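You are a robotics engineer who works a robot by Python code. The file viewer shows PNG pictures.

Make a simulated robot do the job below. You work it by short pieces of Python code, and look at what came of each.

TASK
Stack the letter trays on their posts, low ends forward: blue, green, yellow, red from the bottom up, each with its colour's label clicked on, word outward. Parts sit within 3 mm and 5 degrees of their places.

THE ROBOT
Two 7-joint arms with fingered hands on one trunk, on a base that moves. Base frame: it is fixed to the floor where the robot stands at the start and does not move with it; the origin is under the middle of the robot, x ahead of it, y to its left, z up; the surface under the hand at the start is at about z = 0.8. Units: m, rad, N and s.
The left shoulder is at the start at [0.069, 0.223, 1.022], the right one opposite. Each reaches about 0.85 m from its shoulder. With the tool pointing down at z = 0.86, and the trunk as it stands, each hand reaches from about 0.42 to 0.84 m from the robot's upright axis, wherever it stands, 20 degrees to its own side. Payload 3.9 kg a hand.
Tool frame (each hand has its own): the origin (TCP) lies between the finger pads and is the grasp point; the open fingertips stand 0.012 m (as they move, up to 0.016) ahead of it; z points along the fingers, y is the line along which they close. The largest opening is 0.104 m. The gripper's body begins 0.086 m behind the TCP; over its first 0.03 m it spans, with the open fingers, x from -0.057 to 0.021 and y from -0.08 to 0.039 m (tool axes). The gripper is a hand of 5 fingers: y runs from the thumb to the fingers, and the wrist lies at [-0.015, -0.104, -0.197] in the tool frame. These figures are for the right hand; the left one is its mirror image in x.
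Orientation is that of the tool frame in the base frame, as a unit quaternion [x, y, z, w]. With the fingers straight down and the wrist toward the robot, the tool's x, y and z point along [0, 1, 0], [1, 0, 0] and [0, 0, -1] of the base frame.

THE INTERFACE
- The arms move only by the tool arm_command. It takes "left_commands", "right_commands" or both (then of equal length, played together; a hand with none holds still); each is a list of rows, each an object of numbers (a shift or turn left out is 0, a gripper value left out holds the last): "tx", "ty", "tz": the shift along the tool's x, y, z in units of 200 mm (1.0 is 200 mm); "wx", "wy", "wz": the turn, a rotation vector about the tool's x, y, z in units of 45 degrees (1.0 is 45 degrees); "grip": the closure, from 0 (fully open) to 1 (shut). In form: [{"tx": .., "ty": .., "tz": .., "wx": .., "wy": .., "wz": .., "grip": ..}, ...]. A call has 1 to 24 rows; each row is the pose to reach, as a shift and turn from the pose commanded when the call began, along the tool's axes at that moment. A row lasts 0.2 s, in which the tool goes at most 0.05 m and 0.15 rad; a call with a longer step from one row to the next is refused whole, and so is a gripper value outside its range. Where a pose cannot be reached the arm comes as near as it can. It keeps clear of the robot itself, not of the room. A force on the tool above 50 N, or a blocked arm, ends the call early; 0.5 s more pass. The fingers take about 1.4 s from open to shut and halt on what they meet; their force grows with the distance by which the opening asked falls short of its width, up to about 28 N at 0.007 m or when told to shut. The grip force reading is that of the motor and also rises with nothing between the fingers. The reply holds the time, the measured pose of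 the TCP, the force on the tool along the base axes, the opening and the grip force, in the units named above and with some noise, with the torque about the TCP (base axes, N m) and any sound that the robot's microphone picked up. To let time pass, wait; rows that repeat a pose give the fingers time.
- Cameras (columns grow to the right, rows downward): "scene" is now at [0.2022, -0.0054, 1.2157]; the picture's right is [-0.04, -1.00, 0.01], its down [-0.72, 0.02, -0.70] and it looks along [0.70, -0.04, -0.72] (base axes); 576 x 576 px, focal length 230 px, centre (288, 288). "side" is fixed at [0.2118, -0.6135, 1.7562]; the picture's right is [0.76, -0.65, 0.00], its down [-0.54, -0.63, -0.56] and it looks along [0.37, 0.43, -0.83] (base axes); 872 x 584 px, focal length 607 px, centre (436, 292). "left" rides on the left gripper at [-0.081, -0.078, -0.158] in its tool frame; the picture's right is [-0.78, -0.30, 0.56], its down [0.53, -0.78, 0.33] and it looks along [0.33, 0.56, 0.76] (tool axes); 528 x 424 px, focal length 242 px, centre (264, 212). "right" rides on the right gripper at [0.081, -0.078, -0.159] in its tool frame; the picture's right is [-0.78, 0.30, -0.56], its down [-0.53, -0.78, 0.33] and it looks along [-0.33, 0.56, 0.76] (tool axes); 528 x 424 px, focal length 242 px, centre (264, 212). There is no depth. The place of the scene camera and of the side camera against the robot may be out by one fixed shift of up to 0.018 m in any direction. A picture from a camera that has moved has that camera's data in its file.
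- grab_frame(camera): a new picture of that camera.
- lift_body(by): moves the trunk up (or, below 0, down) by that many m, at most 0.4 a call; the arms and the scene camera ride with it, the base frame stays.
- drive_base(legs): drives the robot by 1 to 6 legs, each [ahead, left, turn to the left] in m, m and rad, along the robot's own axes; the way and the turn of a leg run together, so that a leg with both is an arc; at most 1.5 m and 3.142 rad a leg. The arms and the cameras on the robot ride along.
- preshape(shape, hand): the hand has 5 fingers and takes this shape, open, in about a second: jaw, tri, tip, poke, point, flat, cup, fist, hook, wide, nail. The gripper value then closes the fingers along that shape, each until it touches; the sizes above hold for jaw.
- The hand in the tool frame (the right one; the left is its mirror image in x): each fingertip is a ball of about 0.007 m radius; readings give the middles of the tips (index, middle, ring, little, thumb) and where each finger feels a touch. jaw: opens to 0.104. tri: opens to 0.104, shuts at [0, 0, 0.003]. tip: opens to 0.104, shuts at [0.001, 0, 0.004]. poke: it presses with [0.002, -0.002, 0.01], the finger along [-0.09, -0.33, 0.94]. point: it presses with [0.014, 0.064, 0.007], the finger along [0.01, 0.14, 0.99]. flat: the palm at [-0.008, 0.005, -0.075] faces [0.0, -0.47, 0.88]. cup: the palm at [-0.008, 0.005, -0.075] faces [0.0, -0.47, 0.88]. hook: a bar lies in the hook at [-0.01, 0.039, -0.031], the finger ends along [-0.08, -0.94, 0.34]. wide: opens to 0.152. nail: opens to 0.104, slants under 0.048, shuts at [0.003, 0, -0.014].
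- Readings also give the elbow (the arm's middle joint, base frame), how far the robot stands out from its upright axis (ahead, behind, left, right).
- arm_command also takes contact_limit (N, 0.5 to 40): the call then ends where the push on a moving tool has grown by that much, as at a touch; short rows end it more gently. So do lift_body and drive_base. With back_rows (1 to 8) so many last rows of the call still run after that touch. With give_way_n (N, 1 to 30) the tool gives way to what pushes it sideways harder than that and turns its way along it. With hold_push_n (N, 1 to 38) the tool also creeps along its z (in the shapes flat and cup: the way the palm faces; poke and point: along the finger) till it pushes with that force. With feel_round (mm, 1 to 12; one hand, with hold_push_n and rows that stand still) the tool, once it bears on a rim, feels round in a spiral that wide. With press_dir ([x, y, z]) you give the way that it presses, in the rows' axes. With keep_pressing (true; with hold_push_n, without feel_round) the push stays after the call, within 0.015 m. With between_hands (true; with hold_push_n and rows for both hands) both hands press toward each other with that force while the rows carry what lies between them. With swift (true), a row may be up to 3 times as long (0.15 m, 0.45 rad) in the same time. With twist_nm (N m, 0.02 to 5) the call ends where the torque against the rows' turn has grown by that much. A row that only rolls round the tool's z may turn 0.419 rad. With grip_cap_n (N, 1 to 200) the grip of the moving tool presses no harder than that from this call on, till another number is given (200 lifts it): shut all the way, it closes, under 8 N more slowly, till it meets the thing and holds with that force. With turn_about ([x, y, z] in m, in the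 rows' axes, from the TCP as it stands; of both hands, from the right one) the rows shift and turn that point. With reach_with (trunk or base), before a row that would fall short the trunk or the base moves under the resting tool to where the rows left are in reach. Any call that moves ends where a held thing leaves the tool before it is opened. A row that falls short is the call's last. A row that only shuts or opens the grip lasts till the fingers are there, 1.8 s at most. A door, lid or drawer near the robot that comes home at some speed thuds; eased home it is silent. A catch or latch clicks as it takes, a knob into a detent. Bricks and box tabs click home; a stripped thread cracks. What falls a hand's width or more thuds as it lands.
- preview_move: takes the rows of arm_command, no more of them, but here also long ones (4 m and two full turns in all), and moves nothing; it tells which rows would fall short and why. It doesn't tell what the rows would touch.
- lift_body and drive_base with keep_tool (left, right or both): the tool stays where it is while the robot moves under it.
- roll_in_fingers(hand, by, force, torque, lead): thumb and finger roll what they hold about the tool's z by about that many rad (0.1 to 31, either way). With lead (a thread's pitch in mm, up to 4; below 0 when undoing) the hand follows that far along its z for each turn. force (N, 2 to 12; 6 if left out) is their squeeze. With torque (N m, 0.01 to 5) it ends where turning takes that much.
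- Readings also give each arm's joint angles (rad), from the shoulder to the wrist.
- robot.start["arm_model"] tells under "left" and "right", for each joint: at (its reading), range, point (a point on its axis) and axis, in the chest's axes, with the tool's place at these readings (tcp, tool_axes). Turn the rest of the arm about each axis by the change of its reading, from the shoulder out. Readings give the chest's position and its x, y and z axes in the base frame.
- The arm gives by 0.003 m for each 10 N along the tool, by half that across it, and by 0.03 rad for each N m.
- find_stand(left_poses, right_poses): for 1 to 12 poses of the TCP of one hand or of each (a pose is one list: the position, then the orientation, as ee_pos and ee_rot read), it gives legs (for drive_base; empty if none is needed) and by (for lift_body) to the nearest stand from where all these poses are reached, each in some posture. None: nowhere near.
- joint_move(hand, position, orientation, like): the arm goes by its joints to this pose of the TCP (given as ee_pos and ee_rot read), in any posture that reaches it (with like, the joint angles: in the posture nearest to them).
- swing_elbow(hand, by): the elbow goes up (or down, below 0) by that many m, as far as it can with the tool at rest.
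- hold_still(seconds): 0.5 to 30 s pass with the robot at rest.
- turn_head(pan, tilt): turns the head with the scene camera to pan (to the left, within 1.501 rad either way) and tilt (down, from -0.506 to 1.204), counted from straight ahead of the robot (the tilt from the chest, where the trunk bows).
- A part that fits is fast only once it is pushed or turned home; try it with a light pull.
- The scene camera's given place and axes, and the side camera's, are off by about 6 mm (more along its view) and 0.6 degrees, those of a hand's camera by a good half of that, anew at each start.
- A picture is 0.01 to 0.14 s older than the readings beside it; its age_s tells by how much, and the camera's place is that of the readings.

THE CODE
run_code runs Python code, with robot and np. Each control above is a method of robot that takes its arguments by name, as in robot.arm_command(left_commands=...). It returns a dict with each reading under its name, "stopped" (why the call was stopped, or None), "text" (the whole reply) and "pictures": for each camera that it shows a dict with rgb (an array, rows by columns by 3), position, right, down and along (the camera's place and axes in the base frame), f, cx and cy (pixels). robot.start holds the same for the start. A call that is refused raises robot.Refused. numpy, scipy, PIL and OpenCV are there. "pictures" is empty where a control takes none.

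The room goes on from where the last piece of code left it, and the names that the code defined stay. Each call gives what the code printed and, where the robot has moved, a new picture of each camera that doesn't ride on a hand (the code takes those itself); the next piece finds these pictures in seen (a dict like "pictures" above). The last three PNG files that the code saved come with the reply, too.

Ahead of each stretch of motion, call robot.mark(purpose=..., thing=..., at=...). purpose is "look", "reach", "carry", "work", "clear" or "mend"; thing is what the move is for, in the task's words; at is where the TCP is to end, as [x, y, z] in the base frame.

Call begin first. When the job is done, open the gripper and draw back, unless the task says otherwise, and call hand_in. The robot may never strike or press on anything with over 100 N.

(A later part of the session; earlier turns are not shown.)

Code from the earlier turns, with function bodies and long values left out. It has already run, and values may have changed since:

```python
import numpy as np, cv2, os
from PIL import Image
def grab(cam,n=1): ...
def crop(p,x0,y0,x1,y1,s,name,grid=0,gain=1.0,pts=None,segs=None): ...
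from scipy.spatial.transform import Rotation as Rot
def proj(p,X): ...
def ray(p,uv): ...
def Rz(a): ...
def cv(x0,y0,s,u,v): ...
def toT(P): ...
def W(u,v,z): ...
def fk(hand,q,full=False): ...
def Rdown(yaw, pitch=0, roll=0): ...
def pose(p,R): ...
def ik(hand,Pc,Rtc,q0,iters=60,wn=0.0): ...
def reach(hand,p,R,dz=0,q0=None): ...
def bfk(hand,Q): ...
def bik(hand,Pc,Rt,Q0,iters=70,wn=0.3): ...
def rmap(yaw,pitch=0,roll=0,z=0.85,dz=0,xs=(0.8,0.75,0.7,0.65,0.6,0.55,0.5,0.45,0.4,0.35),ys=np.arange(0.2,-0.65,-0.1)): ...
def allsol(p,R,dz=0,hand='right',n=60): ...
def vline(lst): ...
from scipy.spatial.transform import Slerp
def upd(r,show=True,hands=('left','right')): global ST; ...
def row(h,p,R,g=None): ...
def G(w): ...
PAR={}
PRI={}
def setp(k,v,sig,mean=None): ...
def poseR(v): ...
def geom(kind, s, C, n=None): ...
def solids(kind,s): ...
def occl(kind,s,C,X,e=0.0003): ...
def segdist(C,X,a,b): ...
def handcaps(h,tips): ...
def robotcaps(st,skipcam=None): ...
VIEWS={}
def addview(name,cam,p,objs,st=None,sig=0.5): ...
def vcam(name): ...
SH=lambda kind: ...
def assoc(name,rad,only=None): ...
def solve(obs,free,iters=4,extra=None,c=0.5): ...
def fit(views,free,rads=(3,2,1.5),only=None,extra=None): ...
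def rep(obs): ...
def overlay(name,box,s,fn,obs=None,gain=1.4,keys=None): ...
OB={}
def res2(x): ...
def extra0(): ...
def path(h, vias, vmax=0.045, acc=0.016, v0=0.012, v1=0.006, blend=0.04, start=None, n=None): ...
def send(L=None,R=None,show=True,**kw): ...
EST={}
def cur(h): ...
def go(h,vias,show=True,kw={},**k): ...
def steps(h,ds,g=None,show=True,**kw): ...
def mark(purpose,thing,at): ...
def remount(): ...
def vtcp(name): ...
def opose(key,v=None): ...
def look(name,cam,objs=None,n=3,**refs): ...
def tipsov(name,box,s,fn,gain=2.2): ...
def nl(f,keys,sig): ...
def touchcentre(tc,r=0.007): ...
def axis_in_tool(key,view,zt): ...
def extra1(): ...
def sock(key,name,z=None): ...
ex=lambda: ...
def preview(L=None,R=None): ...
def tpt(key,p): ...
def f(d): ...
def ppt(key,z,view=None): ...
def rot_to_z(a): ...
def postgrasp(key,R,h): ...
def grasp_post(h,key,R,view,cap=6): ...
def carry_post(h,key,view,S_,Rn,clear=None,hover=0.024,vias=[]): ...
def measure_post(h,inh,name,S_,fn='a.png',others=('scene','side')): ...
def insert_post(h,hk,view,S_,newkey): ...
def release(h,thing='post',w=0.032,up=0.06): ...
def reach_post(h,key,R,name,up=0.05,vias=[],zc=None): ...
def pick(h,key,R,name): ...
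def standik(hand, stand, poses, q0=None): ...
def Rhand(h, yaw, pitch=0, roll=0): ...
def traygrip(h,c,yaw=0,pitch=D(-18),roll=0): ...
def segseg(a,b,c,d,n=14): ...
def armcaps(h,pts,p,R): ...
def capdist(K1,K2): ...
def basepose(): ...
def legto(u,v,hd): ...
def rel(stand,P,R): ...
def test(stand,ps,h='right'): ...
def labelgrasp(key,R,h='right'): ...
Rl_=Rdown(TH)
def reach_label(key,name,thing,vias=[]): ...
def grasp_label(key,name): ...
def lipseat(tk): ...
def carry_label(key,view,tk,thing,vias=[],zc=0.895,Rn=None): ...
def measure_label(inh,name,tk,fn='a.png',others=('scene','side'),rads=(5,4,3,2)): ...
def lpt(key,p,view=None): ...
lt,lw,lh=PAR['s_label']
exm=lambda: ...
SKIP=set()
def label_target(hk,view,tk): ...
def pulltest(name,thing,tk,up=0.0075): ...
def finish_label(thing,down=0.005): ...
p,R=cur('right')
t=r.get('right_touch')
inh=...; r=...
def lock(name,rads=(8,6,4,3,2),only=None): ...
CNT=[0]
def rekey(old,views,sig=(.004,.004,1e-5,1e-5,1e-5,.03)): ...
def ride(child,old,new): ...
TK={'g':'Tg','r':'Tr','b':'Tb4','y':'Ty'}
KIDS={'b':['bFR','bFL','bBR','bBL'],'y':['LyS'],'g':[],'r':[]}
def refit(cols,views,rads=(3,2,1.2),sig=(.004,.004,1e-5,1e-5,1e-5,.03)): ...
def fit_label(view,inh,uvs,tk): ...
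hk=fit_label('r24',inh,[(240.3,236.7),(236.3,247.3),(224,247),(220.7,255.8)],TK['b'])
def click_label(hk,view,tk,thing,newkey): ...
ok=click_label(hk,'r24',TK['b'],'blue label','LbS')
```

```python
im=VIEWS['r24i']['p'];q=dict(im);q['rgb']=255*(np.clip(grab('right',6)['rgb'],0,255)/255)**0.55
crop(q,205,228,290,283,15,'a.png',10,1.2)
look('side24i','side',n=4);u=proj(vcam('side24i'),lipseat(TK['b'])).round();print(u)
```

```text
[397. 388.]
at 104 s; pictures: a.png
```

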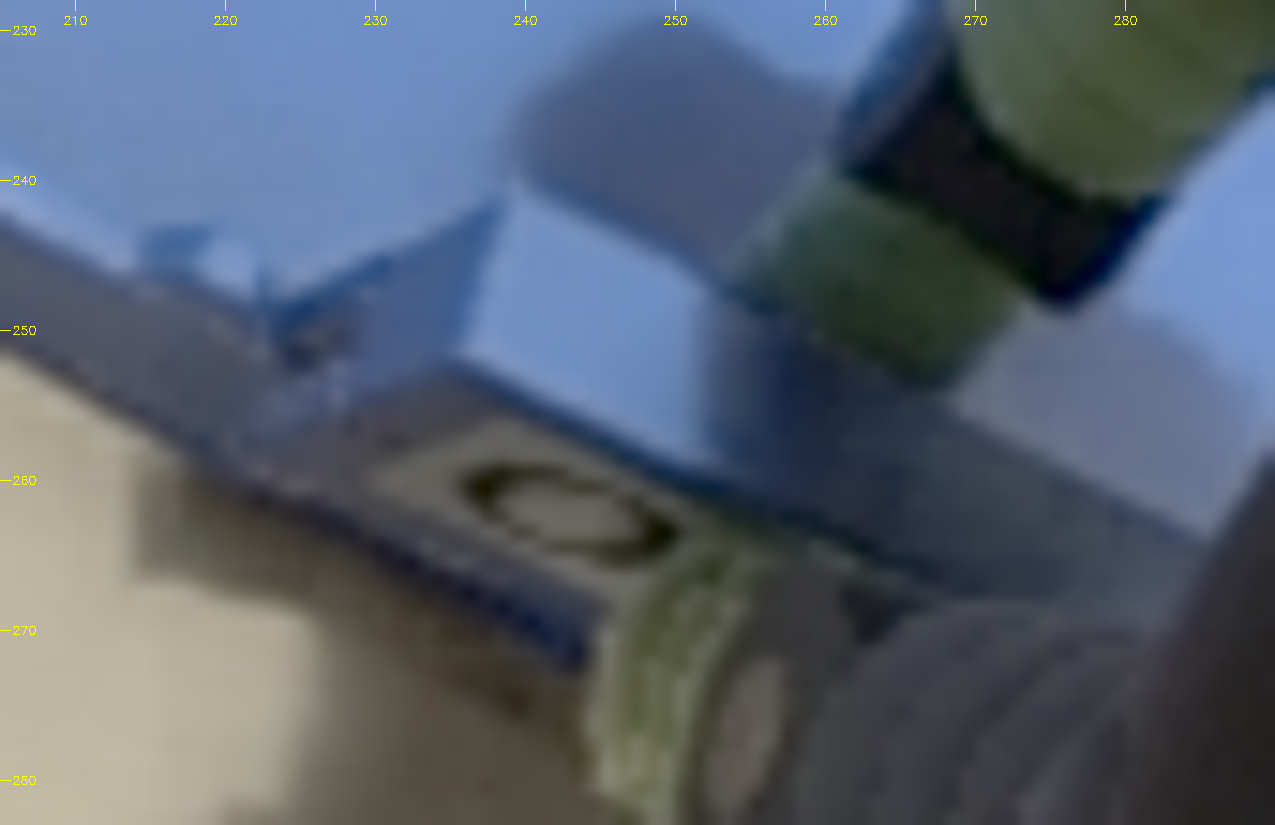

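```python
def fit_label(view,inh,uvs,tk,lines=[],zs=.0004,ts=(.02,.08,.06)):
    hk='H'+view;MP=[(a,b) for a,b in zip(([lt,lw,0],[-lt,lw,0],[lt-.0003,lw,-lh],[-lt+.0003,lw,-lh]),uvs) if b]
    p,R=vtcp(view);setp(hk,list(p+R@inh)+[0,0,np.arctan2(R[1,1],R[0,1])],[.003,.003,zs,*ts]);VIEWS[view]['objs'][hk]='label'
    def dl():
        out=[]
        for a,b,uv in lines:
            A,B=proj(vcam(view),lpt(hk,a)),proj(vcam(view),lpt(hk,b));d=(B-A)/np.linalg.norm(B-A);out.append((np.array(uv)-A)@[-d[1],d[0]])
        return out
    exm=lambda:nl(lambda:np.r_[np.concatenate([proj(vcam(view),lpt(hk,q))-uv for q,uv in MP]),dl()],[hk],0.25)+nl(lambda:(axis_in_tool(hk,view,0.0036)-inh)[:2],[hk],0.0008)
    sd=solve([],[hk],5,exm)
    if not lines: SKIP.update({'lb','lv','le'});obs,sd=fit([view],[hk],(1.5,1.2),only=[hk],extra=exm);SKIP.clear()
    Rt=Rz(PAR[tk][5]);print([(proj(vcam(view),lpt(hk,q))-uv).round(1) for q,uv in MP],np.round(dl(),1))
    for y in (lw,0,-lw): print('slot-lip at',round(y,3),Rt.T@(lpt(hk,[0,y,-lh])-lipseat(tk)+[0,0,0.0136])*1000)
    print('axis',Rt.T@opose(hk)[1][:,2],'yaw',PAR[hk][5]-PAR[tk][5],sd[hk]*1000)
    overlay(view,(170,205,300,290),9,'a.png',gain=1.9,keys=[tk,hk]);return hk
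VIEWS['r24i']['objs'].pop('LbS')
TB=([lt,lw,0],[lt,-lw,0]);TF=([-lt,lw,0],[-lt,-lw,0]);BF=([-lt+.0003,lw,-lh],[-lt+.0003,-lw,-lh])
hk=fit_label('r24i',inh,[(239,240.3),(236,251),(222.7,249.3),(220.7,258)],TK['b'],lines=[(*TB,(275,258.5)),(*TB,(285,264)),(*TF,(252,259.7)),(*BF,(244,269.3))],zs=.001,ts=(.1,.2,.15))
```

```text
[array([ 0.3, -0. ]), array([-0.3,  0.3]), array([ 0.6, -0.3]), array([-0.7,  0.3])] [-0.2  0.2  0.4 -0.2]
slot-lip at 0.025 [-1.3726 24.057  -3.8579]
slot-lip at 0 [ 0.4496 -0.7823 -4.0819]
slot-lip at -0.025 [  2.2718 -25.6216  -4.3059]
axis [-0.0325 -0.0114  0.9994] yaw 0.07307900459719174 [0.4537 0.1908 0.7553 6.9791 6.5275 5.6591]
at 104 s; pictures: a.png
```

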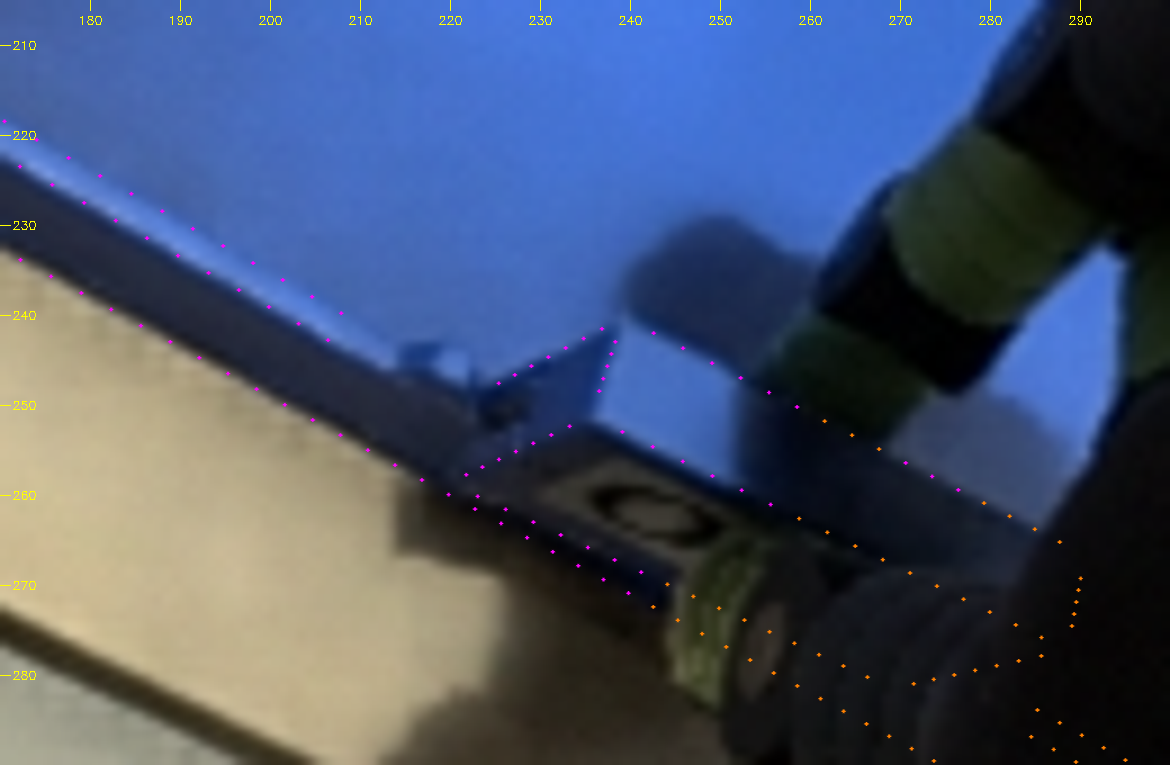

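```python
def rect(view,f,xs,ys,gam=0.6):
    v=VIEWS[view];cam=vcam(view);X=np.array([[f(a,b) for a in xs] for b in ys]);uv=proj(cam,X).astype(np.float32)-0.5
    im=cv2.remap(v['im'],uv[...,0],uv[...,1],cv2.INTER_CUBIC);im=(255*(np.clip(im,0,255)/255)**gam).astype(np.uint8).copy()
    for i,a in enumerate(xs):
        if abs(a*1000/2-round(a*1000/2))<1e-3: cv2.line(im,(i,0),(i,8),(255,0,0),1);cv2.putText(im,str(round(a*1000)),(i-6,20),0,.35,(255,0,0),1)
    for j,b in enumerate(ys):
        if abs(b*1000/2-round(b*1000/2))<1e-3: cv2.line(im,(0,j),(8,j),(255,0,0),1);cv2.putText(im,str(round(b*1000)),(10,j+4),0,.35,(255,0,0),1)
    return im
def planef(key,y):
    t,R,_=opose(key);return lambda a,b:t+R@np.array([a,y,b])
xs=np.arange(-200,200)*5e-5;ys=np.arange(60,-640,-1)*5e-5
ims=[rect('r20',planef('Hr20',lw),xs,ys),rect('r24',planef('Hr24',lw),xs,ys),rect('r24i',planef('Hr24i',lw),xs,ys)]
Image.fromarray(np.hstack(ims)).save('a.png')
t,R,_=opose('Tb4');s_=PAR['s_tray']
Image.fromarray(rect('r5',lambda a,b:t+R@np.array([-s_[0],-a,b]),np.arange(-450,450)*1e-4,np.arange(260,-40,-1)*1e-4)).resize((1350,450)).save('b.png')
```

```text
at 104 s; pictures: a.png, b.png
```

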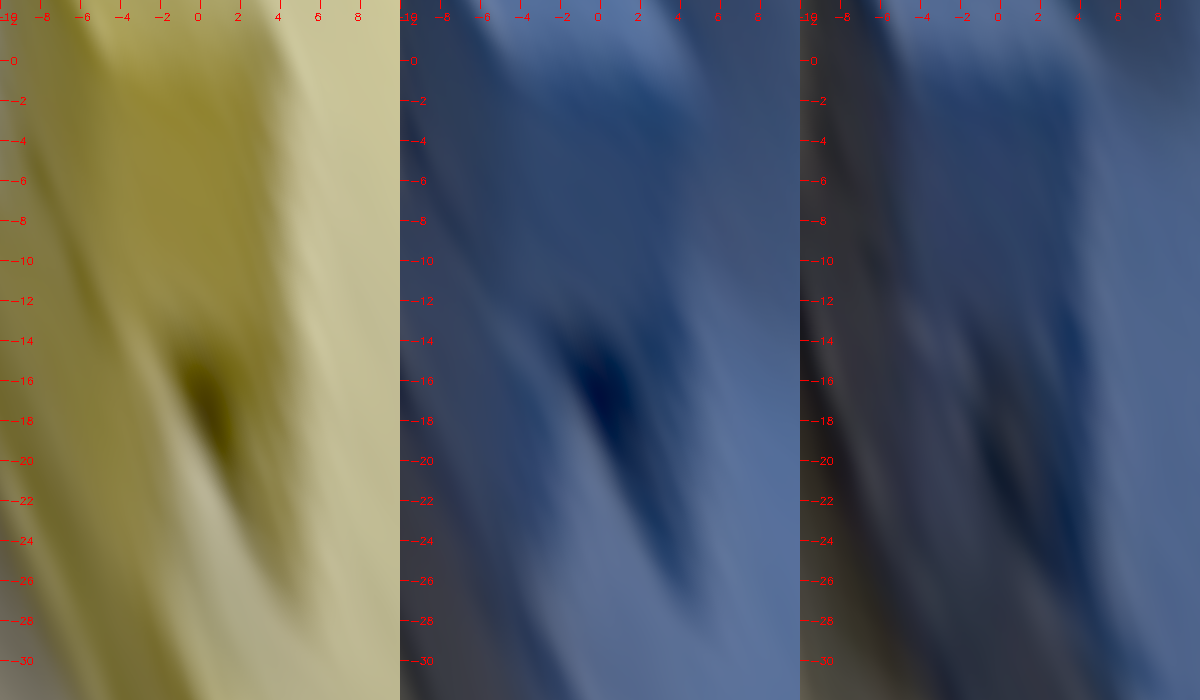

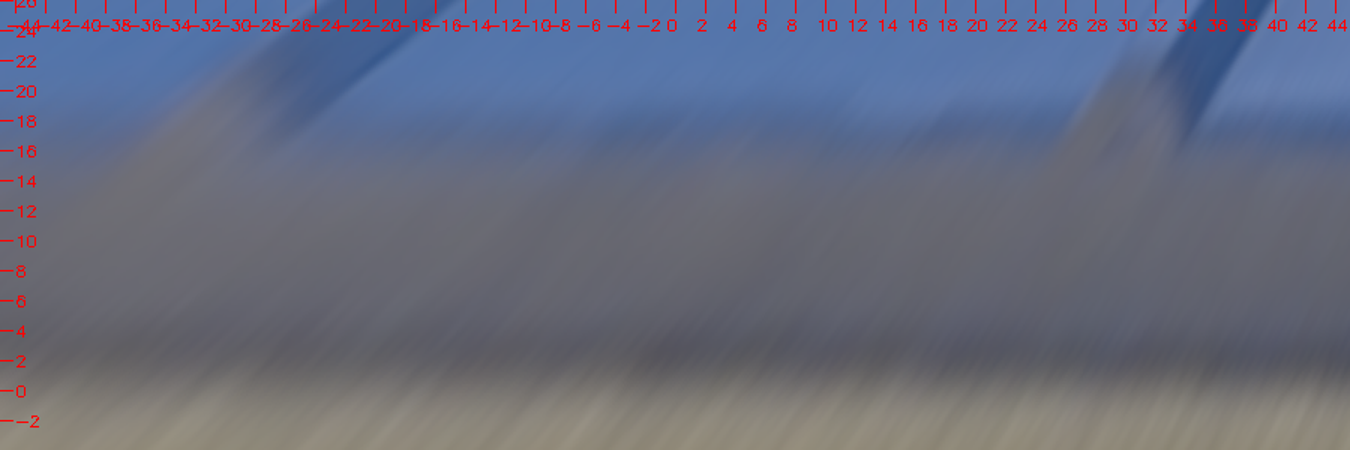

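```python
p,R=vtcp('r24i');EST['right']=(p,R);mark('mend','blue label',p+[0,0,0.009])
r=steps('right',[(0,0,0.004),(0,0,0.009)])
look('r25','right',n=5);lock('r25',(3,2,1.5))
q=dict(VIEWS['r25']['p']);q['rgb']=255*(np.clip(q['rgb'],0,255)/255)**0.55
crop(q,205,228,290,283,15,'a.png',10,1.2)
```

```text
t 105.2 stopped: None
  right [0.441, -0.2661, 0.8585] T [-0.1158  0.0003  0.8585] [0.627, 0.779, 0.021, 0.007] F [1.0, 0.5, 0.6] M [0.01, 0.01, -0.01] w 0.0047 gf 5.9 elbowT [-0.271 -0.313  0.992] q [0.853, 0.611, -1.29, 2.262, 0.291, -1.682, 1.374]
  extra {'right_touch': [[0.0, 0.0032, 0.0031], None, None, None, [0.0, -0.0067, 0.0025]], "right joints allow a turn about the tool's z of": [0.349, -4.538]}
at 105 s; pictures: scene, side, a.png
```

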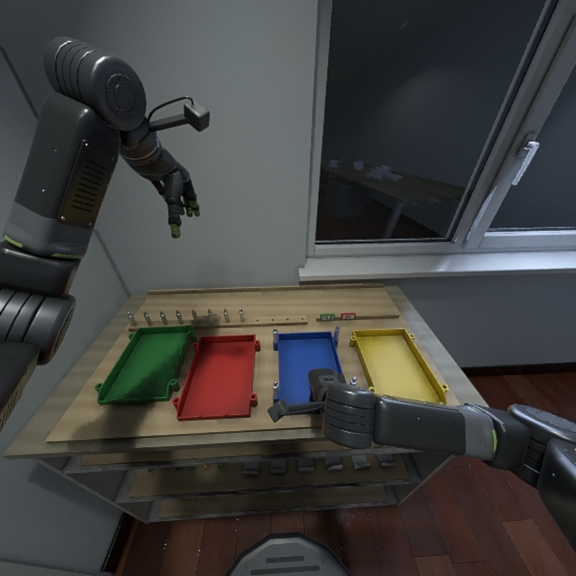

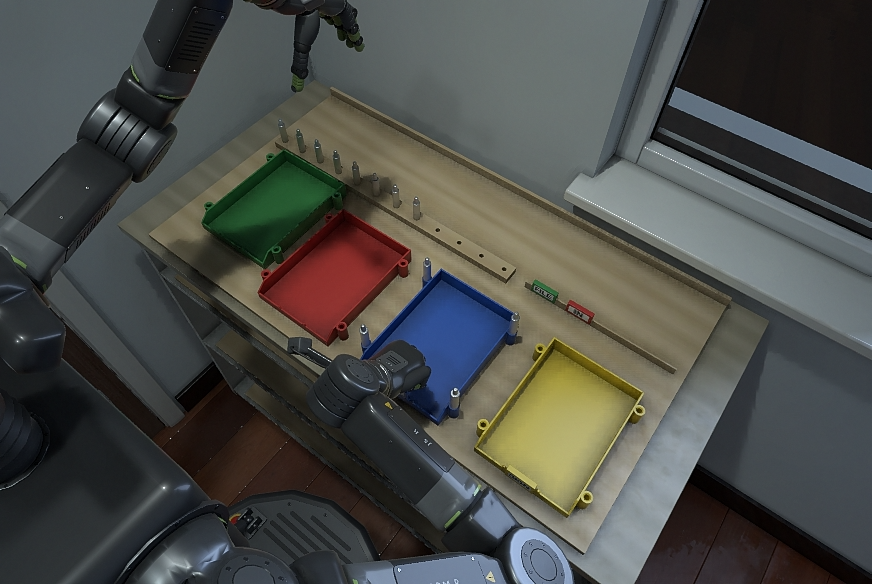

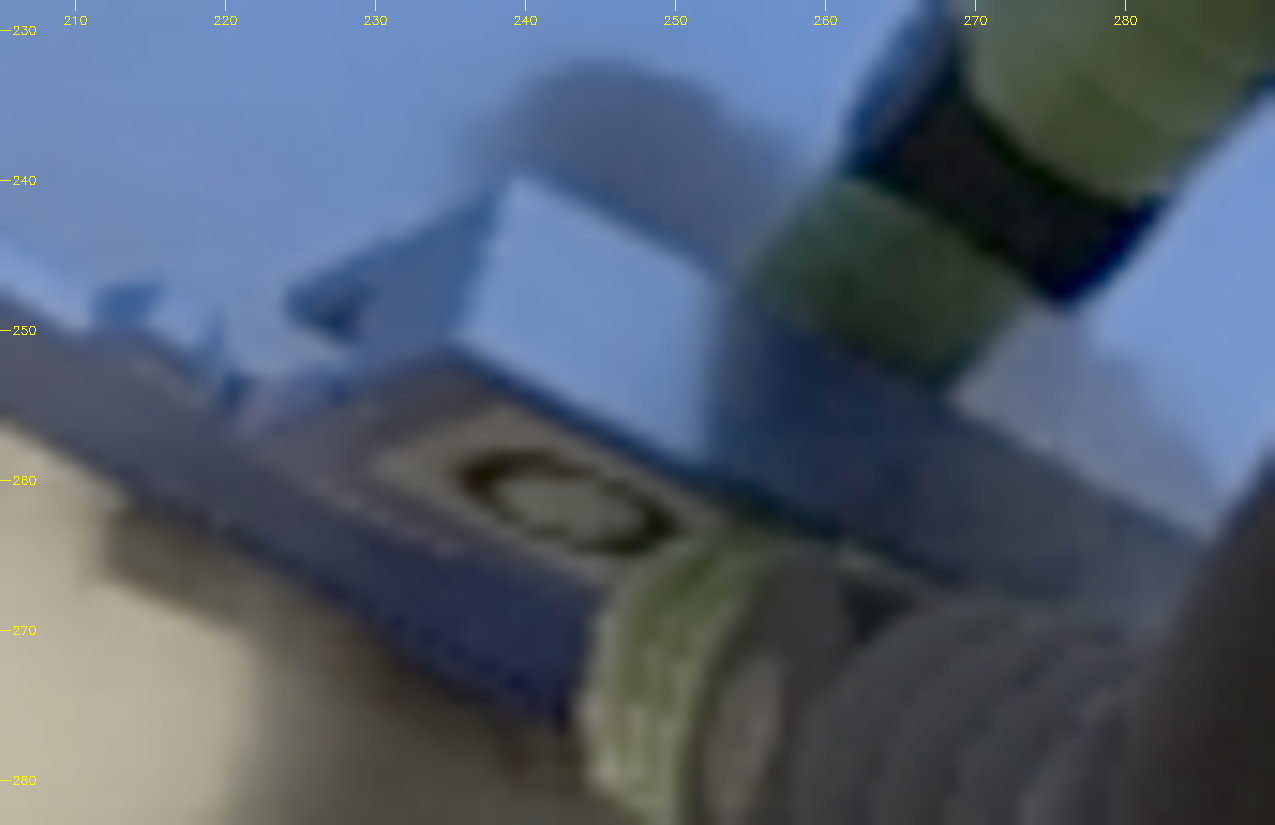

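```python
hk=fit_label('r25',inh,[(239.3,239.4),(235.6,250.3),(223.6,248.4),(220.7,257.2)],TK['b'],lines=[(*TB,(275,258.3)),(*TB,(285,263.8)),(*TF,(252,259.2)),(*BF,(244,268.8))],zs=.001,ts=(.1,.2,.15))
print(axis_in_tool(hk,'r25',0.0036)*1000)
```

```text
[array([0. , 0.1]), array([-0.1,  0.1]), array([ 0.3, -0.2]), array([-0.3,  0.2])] [-0.1  0.   0.3 -0.1]
slot-lip at 0.025 [-0.4955 25.1363  4.6967]
slot-lip at 0 [0.831  0.2648 4.7909]
slot-lip at -0.025 [  2.1574 -24.6067   4.8851]
axis [-0.0456  0.0014  0.999 ] yaw 0.053366414552767305 [0.4614 0.1916 0.7606 6.9771 6.4921 5.682 ]
[-0.4649  0.3719  3.6   ]
at 105 s; pictures: a.png
```

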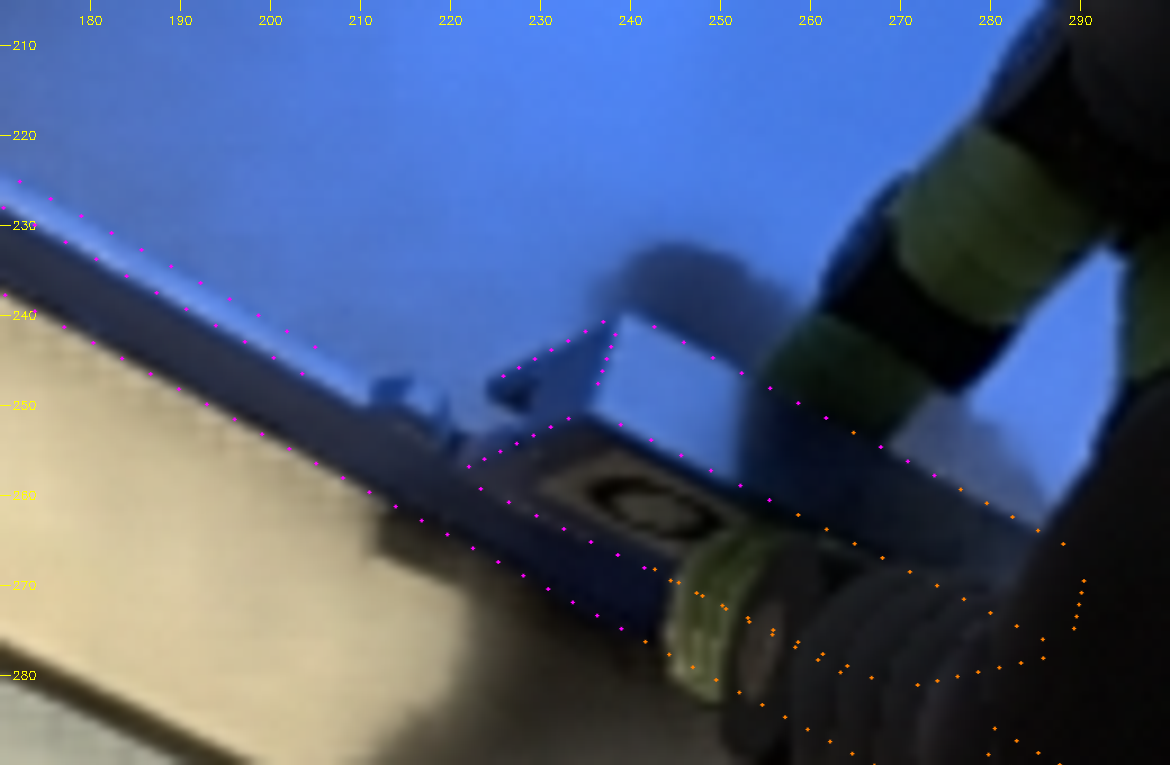

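```python
def click_label(hk,view,tk,thing,newkey,lim=6.5):
    pseat,Rn=label_target(hk,view,tk);h0=cur('right')[0][2]-pseat[2];mark('work',thing,pseat)
    hs=[a for a in (0.025,0.022,0.019,0.017,0.0155,0.0135,0.011,0.008,0.005,0.003,0.001,-0.001,-0.003) if a<h0-0.0005]
    r=send(R=[(pseat+[0,0,a],Rn,None) for a in hs],contact_limit=lim)
    look(view+'i','right',n=3);lock(view+'i',(3,2,1.5));e=(vtcp(view+'i')[0]-pseat)*1000;print('seat error',e,'heard',r.get('heard'))
    setp(newkey,list(lipseat(tk))+[0,0,PAR[tk][5]],[.002,.002,.004,.04,.08,.06]);VIEWS[view+'i']['objs'][newkey]='label'
    a=overlay(view+'i',(150,200,290,285),8,None,gain=1.7,keys=[tk,newkey])
    ok='snap' in str(r.get('heard')) and e[2]<1
    if ok:
        r=pulltest(view+'p',thing,tk,up=0.0075 if not r['stopped'] else 0.006);ok=r['right_mean force'][2]<-0.7
        a=np.vstack([a,crop(VIEWS[view+'p']['p'],150,200,290,285,8,None,10,1.7)])
    Image.fromarray(a).save('a.png');return ok
ok=click_label(hk,'r25',TK['b'],'blue label','LbS');print(ok)
```

```text
t 107.7 stopped: None
  right [0.4416, -0.2693, 0.8391] T [-0.1159 -0.003   0.8391] [0.646, 0.763, 0.005, -0.006] F [0.0, 1.0, 1.9] M [0.01, -0.02, 0.01] w 0.0038 gf 5.8 elbowT [-0.276 -0.307  0.986] q [0.82, 0.597, -1.285, 2.21, 0.293, -1.676, 1.398]
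  extra {'right_touch': [[0.001, 0.0037, 0.0042], None, None, None, [0.0005, -0.0052, 0.0027]], "right joints allow a turn about the tool's z of": [1.396, -4.538], 'heard': 'snap'}
seat error [ 0.2611 -2.0796 -0.6319] heard snap
pull force [0.65, 0.22, -1.58] None [0.4394, -0.2677, 0.8456]
True
at 109 s; pictures: scene, side, a.png
```

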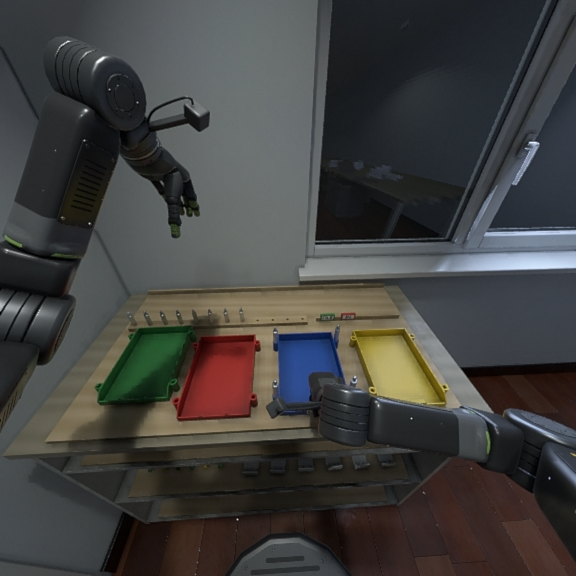

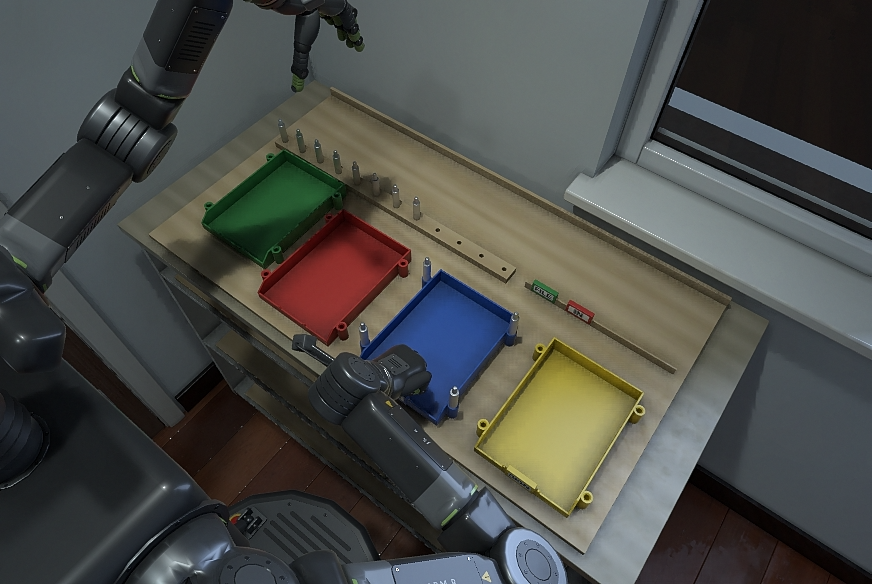

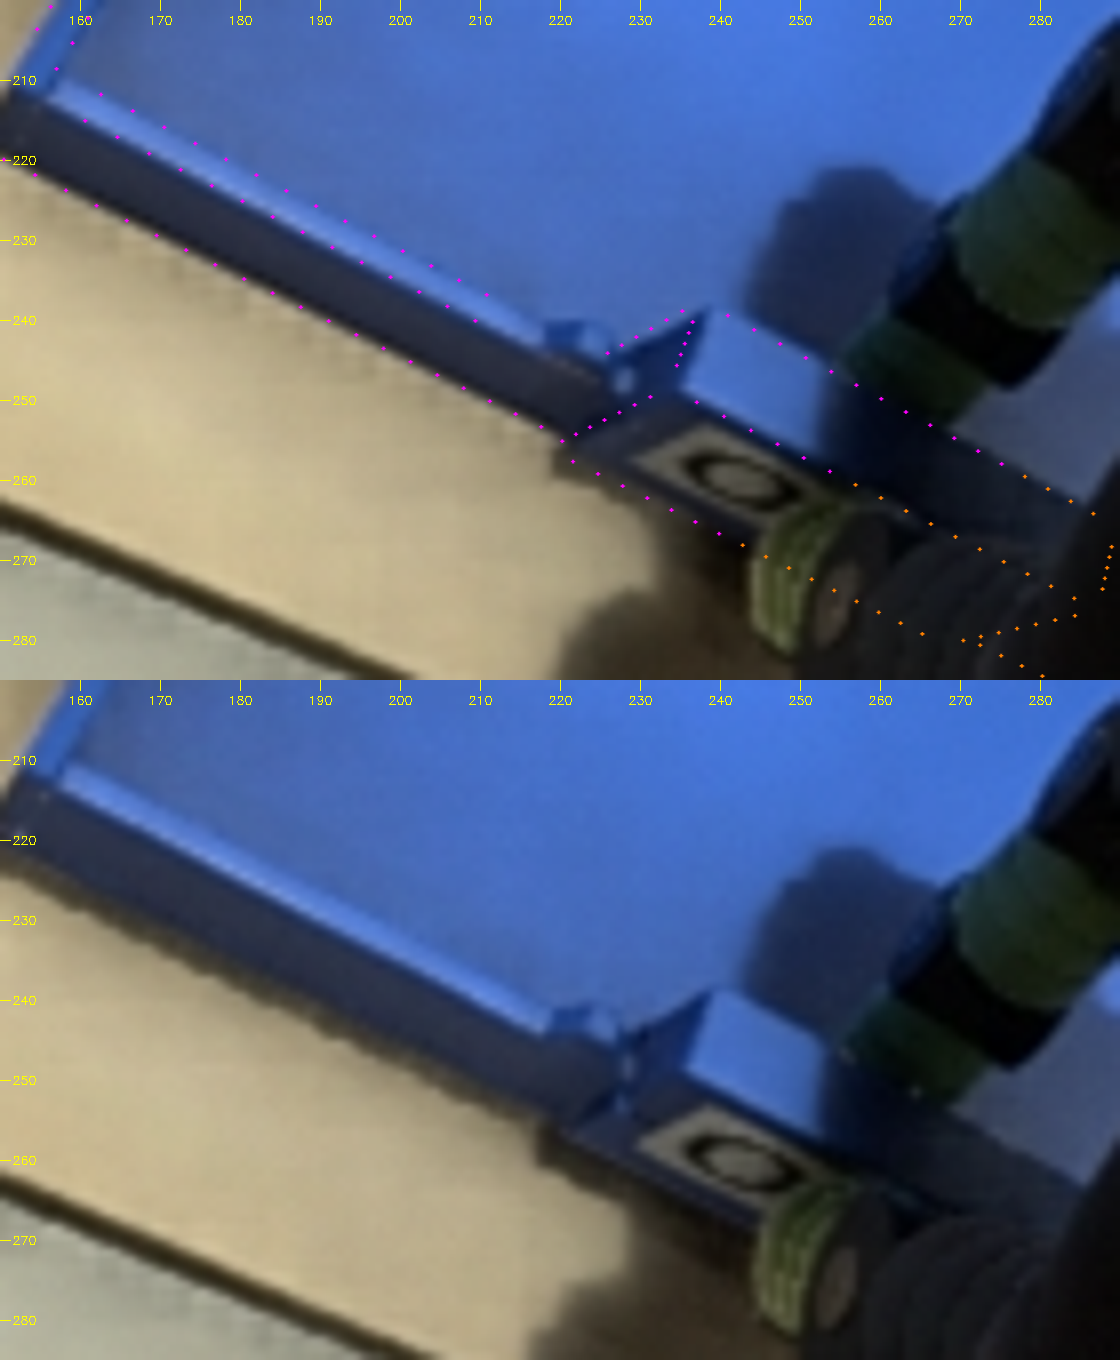

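```python
finish_label('blue label');OB['LbS']='label';KIDS['b'].append('LbS')
p,R=cur('right')
pg=labelgrasp('Lr',Rl_);mark('reach','red label',pg)
x=path('right',[(np.r_[p[:2],0.94],None,None),(pg+[0,0,0.1],Rl_,0.028),(pg+[0,0,0.024],None,None)],blend=0.045,v0=0.01)
r=send(R=x);look('r26','right',n=3);look('side26','side');look('scene26','scene');lock('scene26',(3,2));lock('r26',(4,2,1.5),only=[k for k in OB if k not in KIDS['b']+[TK['b']]])
refit('b',['r26','side26','scene26'])
print('off',(vtcp('r26')[0]-pg)*1000)
r=grasp_label('Lr','r26')
pl_=lipseat('Tr')-[0,0,0.0045]
print(preview(R=[(np.r_[pg[:2],0.95],Rl_),(np.r_[pl_[:2],0.93],Rl_),(pl_,Rl_)]))
```

```text
t 114.8 stopped: None
  right [0.7872, -0.3614, 0.8649] T [ 0.2017 -0.1675  0.8649] [0.629, 0.778, 0.001, 0.001] F [0.1, 0.5, -0.3] M [0.0, 0.03, -0.03] w 0.0239 gf 0.1 elbowT [-0.197 -0.262  1.062] q [1.171, 0.426, -0.977, 0.883, 0.782, -0.997, 0.389]
  extra {"right joints allow a turn about the tool's z of": [1.047, -0.698]}
r26 279 med|r| 0.16; side26 1684 med|r| 0.14; scene26 1687 med|r| 0.29; 
b moved [-2.1 -0.6  0.   0.  -0.  -2.1] sd [0.1 0.1 0.  0.  0.  0.6]
off [ 0.5712 -2.8554 25.5971]
t 117.5 stopped: None
  right [0.7854, -0.356, 0.8401] T [ 0.2011 -0.1618  0.8401] [0.625, 0.781, 0.001, 0.0] F [0.9, 0.2, 1.2] M [0.03, 0.0, 0.03] w 0.0003 gf 5.7 elbowT [-0.199 -0.252  1.056] q [1.154, 0.4, -1.011, 0.824, 0.794, -0.929, 0.382]
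  extra {'left_mean force': [-0.27, 0.03, -0.04], 'right_mean force': [0.15, 0.11, 0.18], 'right_touch': [[0.0007, 0.0029, 0.0047], None, None, None, [0.0, -0.0069, 0.0026]], "right joints allow a turn about the tool's z of": [0.873, -0.524]}
[[0.0012, 0.0068, 0.0054], [-0.0096, -0.0028, -0.0522], [-0.026, -0.0077, -0.0606], [-0.0361, -0.0066, -0.066], [0.0004, -0.0118, 0.003]]
label in tool [-1.1376 -1.2649 -5.0258]
every row is in reach
right fingertips at the last pose, as now bent (base frame): [[0.396, -0.029, 0.833], [0.389, -0.041, 0.89], [0.388, -0.058, 0.899], [0.39, -0.068, 0.904], [0.378, -0.035, 0.835]]
at 117 s; pictures: scene, side
```

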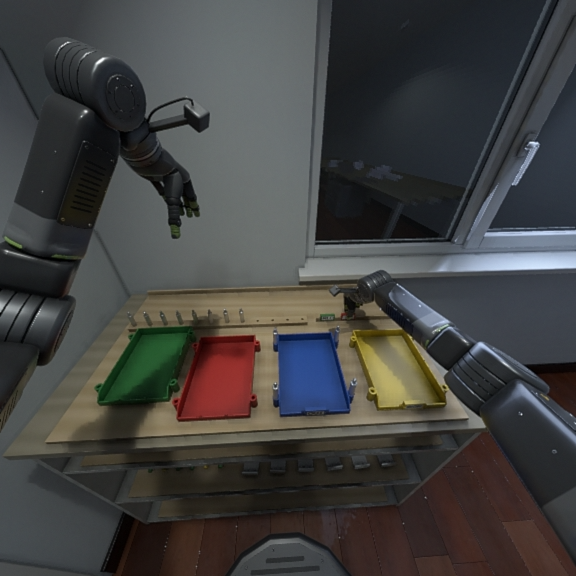

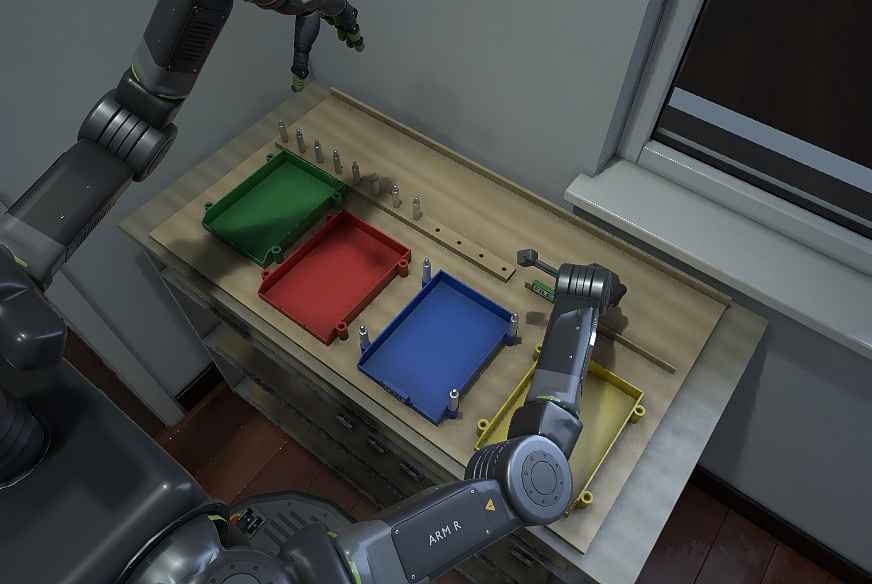

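```python
inh,r=carry_label('Lr','r26g','Tr','red label',zc=0.955)
look('r27','right',n=5);obs=lock('r27',(4,2,1.5));rep(obs)
def showlab(view):
    q=dict(VIEWS[view]['p']);q['rgb']=255*(np.clip(q['rgb'],0,255)/255)**0.6;crop(q,205,228,290,283,15,'a.png',10,1.15)
showlab('r27')
```

```text
t 122.6 stopped: None
  right [0.3914, -0.0305, 0.8654] T [-0.1134  0.241   0.8654] [0.626, 0.78, -0.001, -0.001] F [0.5, 0.0, -0.6] M [-0.01, -0.02, -0.01] w 0.0035 gf 6.2 elbowT [-0.175 -0.076  1.076] q [1.272, -0.141, -1.662, 1.628, 0.606, -1.679, 1.751]
  extra {'right_touch': [[0.0009, 0.0032, 0.0036], None, None, None, [0.0002, -0.0067, 0.0028]], "right joints allow a turn about the tool's z of": [0.698, -2.967]}
r27 805 med|r| 0.22;
at 123 s; pictures: scene, side, a.png
```

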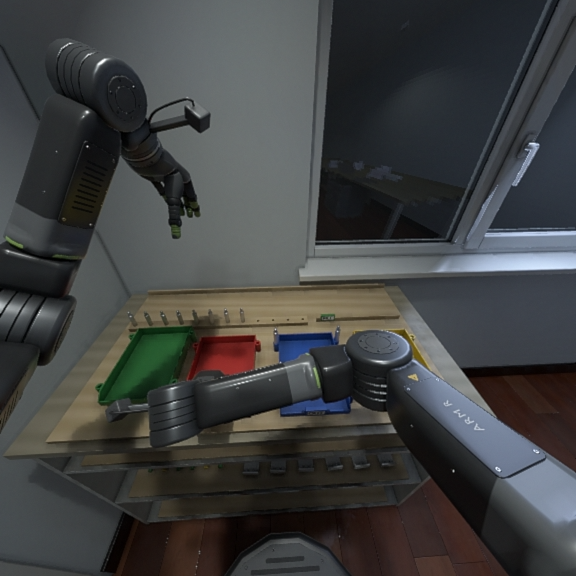

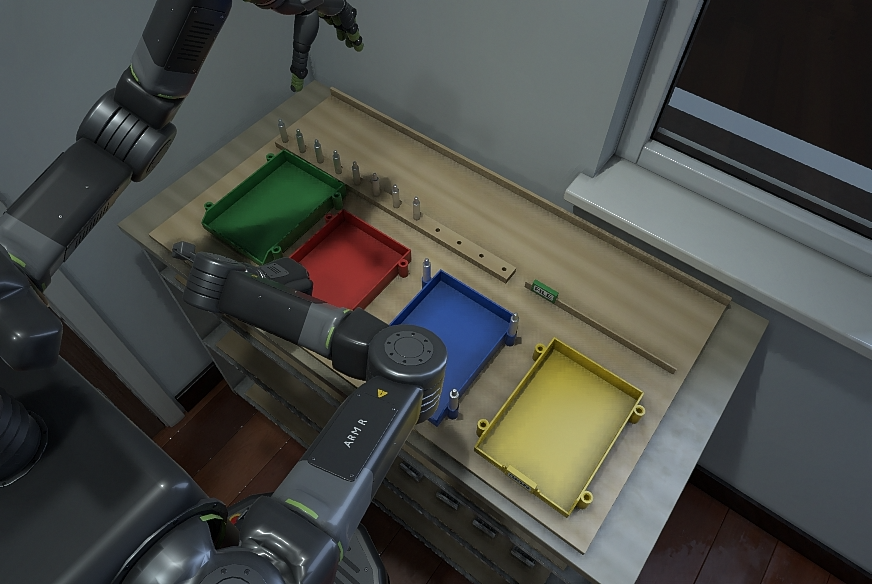

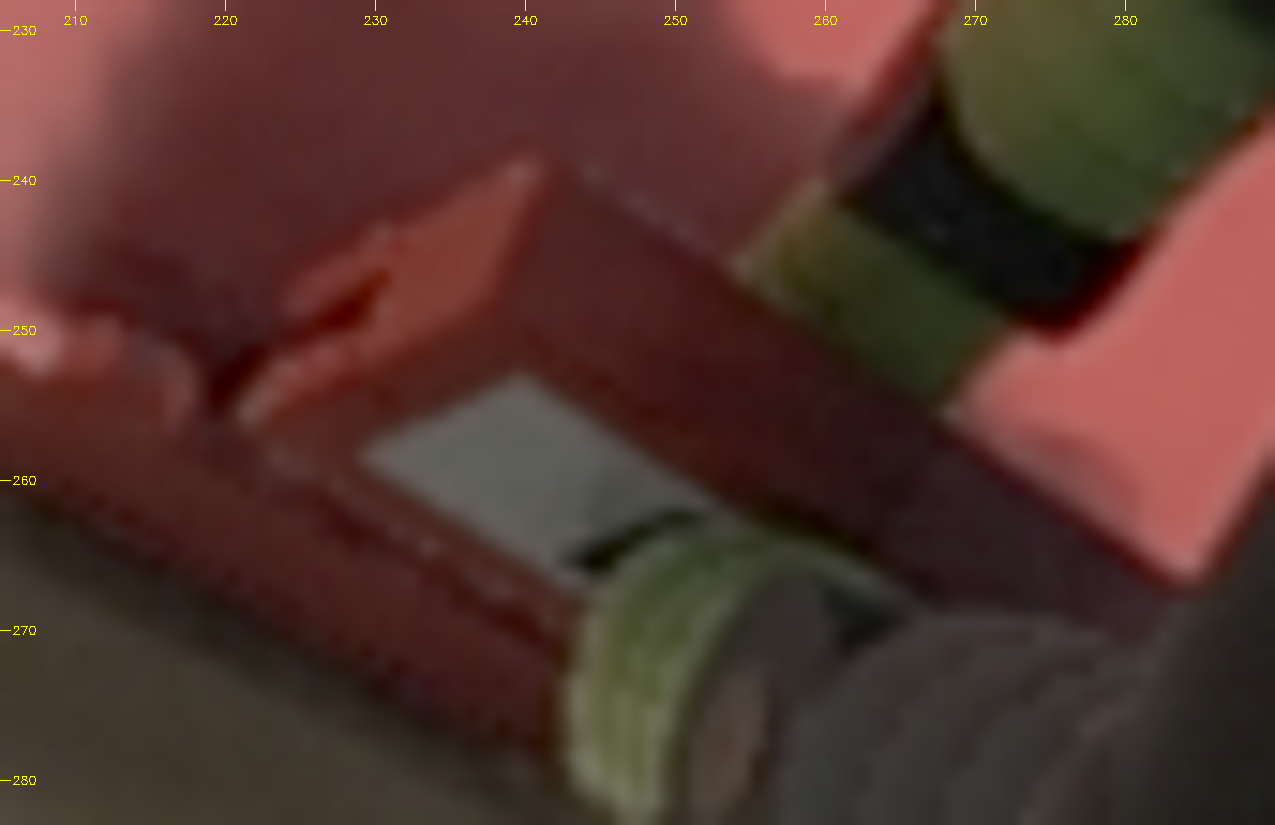

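```python
def onplane(view,key,uv,x):
    cam=vcam(view);t,R,_=opose(key);o=R.T@(cam['position']-t);d=R.T@ray(cam,uv);return o+d*(x-o[0])/d[0]
pan=np.array([onplane('r5','Lg',uv,-lt) for uv in ((292.3,339.7),(304.7,342.8),(285.8,376),(298.3,380.7))]);print(pan*1000)
pw=np.abs(pan[:,1]).mean();pz0=pan[[1,3],2].mean();pz1=pan[[0,2],2].mean()
def fit_label(view,inh,uvs,tk,lines=[],zs=.0005,ts=(.06,.1,.15)):
    hk='H'+view;MP=[(a,b) for a,b in zip(([lt,lw,0],[-lt,lw,0],[lt-.0005,lw,-lh],[-lt+.0005,lw,-lh],[-lt,pw,pz0],[-lt,pw,pz1]),uvs) if b]
    p,R=vtcp(view);setp(hk,list(p+R@inh)+[0,0,np.arctan2(R[1,1],R[0,1])],[.003,.003,zs,*ts]);VIEWS[view]['objs'][hk]='label'
    def dl():
        out=[]
        for a,b,uv in lines:
            A,B=proj(vcam(view),lpt(hk,a)),proj(vcam(view),lpt(hk,b));d=(B-A)/np.linalg.norm(B-A);out.append((np.array(uv)-A)@[-d[1],d[0]])
        return out
    exm=lambda:nl(lambda:np.r_[np.concatenate([proj(vcam(view),lpt(hk,q))-uv for q,uv in MP]),dl()],[hk],0.25)+nl(lambda:(axis_in_tool(hk,view,0.0036)-inh)[:2],[hk],0.0008)
    sd=solve([],[hk],5,exm)
    Rt=Rz(PAR[tk][5]);print([(proj(vcam(view),lpt(hk,q))-uv).round(1) for q,uv in MP],np.round(dl(),1))
    for y in (lw,0,-lw): print('slot-lip at',round(y,3),Rt.T@(lpt(hk,[0,y,-lh])-lipseat(tk)+[0,0,0.0136])*1000)
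    print('axis',Rt.T@opose(hk)[1][:,2],'yaw',PAR[hk][5]-PAR[tk][5],sd[hk]*1000,'in tool',axis_in_tool(hk,view,0.0036)*1000)
    overlay(view,(170,205,300,290),9,'a.png',gain=2.2,keys=[tk,hk]);return hk
PT=([-lt,pw,pz0],[-lt,-pw,pz0]);PB=([-lt,pw,pz1],[-lt,-pw,pz1])
look('side27','side');refit('r',['r27','side27'],(2,1.2))
hk=fit_label('r27',inh,[(241.7,237.8),(237.7,248.3),(223.7,248),(220.5,256.3),(240,252.7),(229,258.3)],TK['r'],lines=[(*TB,(268,255.6)),(*TB,(282,266)),(*PT,(253,261.6)),(*PB,(243.5,267.9))])
```

```text
[[ -4.4889  20.1694 -19.8896]
 [ -4.4889  20.2927  -3.3134]
 [ -4.4889 -19.8147 -19.5003]
 [ -4.4889 -20.2449  -3.5626]]
r27 783 med|r| 0.19; side27 1729 med|r| 0.14; 
r moved [-0.1 -0.2  0.  -0.  -0.  -1.3] sd [0.1 0.1 0.  0.  0.  0.6]
[array([0.1, 0.2]), array([-0.2, -0.2]), array([0.2, 0.2]), array([-0.5,  0.2]), array([0.2, 0.1]), array([ 0.1, -0.3])] [-0.5  0.1  0.2  0.5]
slot-lip at 0.025 [ 0.1878 26.8345 12.0101]
slot-lip at 0 [-0.7964  1.9549 11.3778]
slot-lip at -0.025 [ -1.7807 -22.9246  10.7455]
axis [ 0.0672 -0.028   0.9973] yaw -0.03867213358623345 [0.27   0.1385 0.4487 6.3304 6.7185 6.1818] in tool [-0.3669 -1.509   3.6   ]
at 123 s; pictures: a.png
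```

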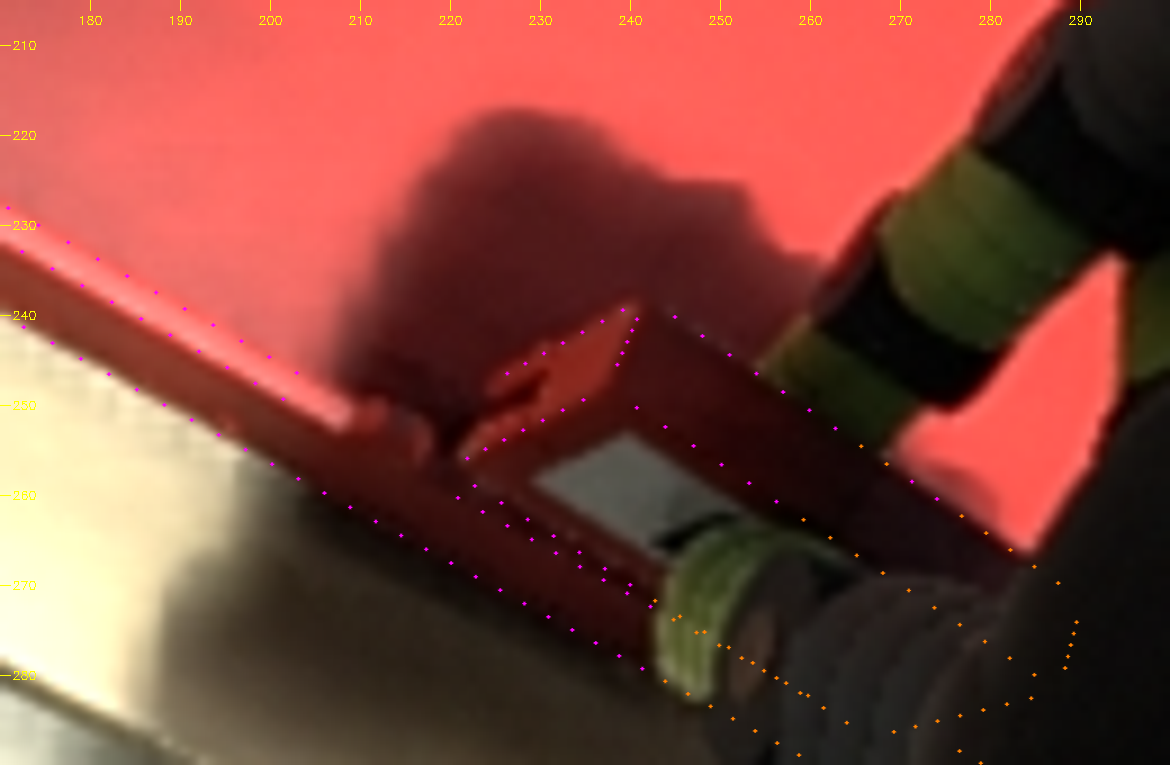

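```python
def rehover(hk,view,tk,h=0.018):
    pseat,Rn=label_target(hk,view,tk);p,R=cur('right');sl=Slerp([0,1],Rot.from_matrix([R,Rn]))
    send(R=[(p+(pseat+[0,0,h]-p)*f,sl(f).as_matrix(),None) for f in (0.5,0.9,1.0)],show=False)
    v2=view+'h';look(v2,'right',n=3);lock(v2,(3,2,1.5));p2,R2=vtcp(v2);t,Ro,_=opose(hk);dR=R2@R.T;Ro2=dR@Ro;t2=p2+dR@(t-p)
    z=Ro2[:,2];Rt=rot_to_z(z).T;yw=Rt.T@Ro2;k2='H'+v2;rv=Rot.from_matrix(Rt).as_rotvec();setp(k2,list(t2)+[rv[0],rv[1],np.arctan2(yw[1,0],yw[0,0])],[.001]*6);VIEWS[v2]['objs'][k2]='label'
    Rk=Rz(PAR[tk][5]);print('now slot-lip',Rk.T@(lpt(k2,[0,0,-lh])-lipseat(tk)+[0,0,0.0136])*1000,'axis',Rk.T@z,'yaw',PAR[k2][5]-PAR[tk][5]);return k2,v2
k2,v2=rehover(hk,'r27',TK['r'])
ok=click_label(k2,v2,TK['r'],'red label','LrS');print(ok)
```

```text
now slot-lip [-0.724   0.5468  4.8854] axis [0.0006 0.0036 1.    ] yaw -0.0004221843511872936
t 125.4 stopped: stopped in row 6 (right hand): the force on the tool changed by as much as was asked; the commanded pose now lies on the row's line, as far along as the tool got
  right [0.3914, -0.0318, 0.85] T [-0.1137  0.2398  0.85  ] [0.611, 0.791, 0.017, 0.033] F [0.8, -0.5, 2.3] M [-0.01, 0.01, 0.02] w 0.0025 gf 5.7 elbowT [-0.19  -0.074  1.039] q [1.154, -0.14, -1.634, 1.635, 0.417, -1.724, 1.656]
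  extra {'right_touch': [[0.0016, 0.0032, 0.0055], None, None, None, [-0.0001, -0.0062, 0.0041]], "right joints allow a turn about the tool's z of": [0.698, -2.967], 'stopped in row 6 (right hand)': "the force on the tool changed by as much as was asked; the commanded pose now lies on the row's line, as far along as the tool got"}
seat error [ 0.1398 -0.9463 12.0163] heard None
False
at 125 s; pictures: scene, side, a.png
```

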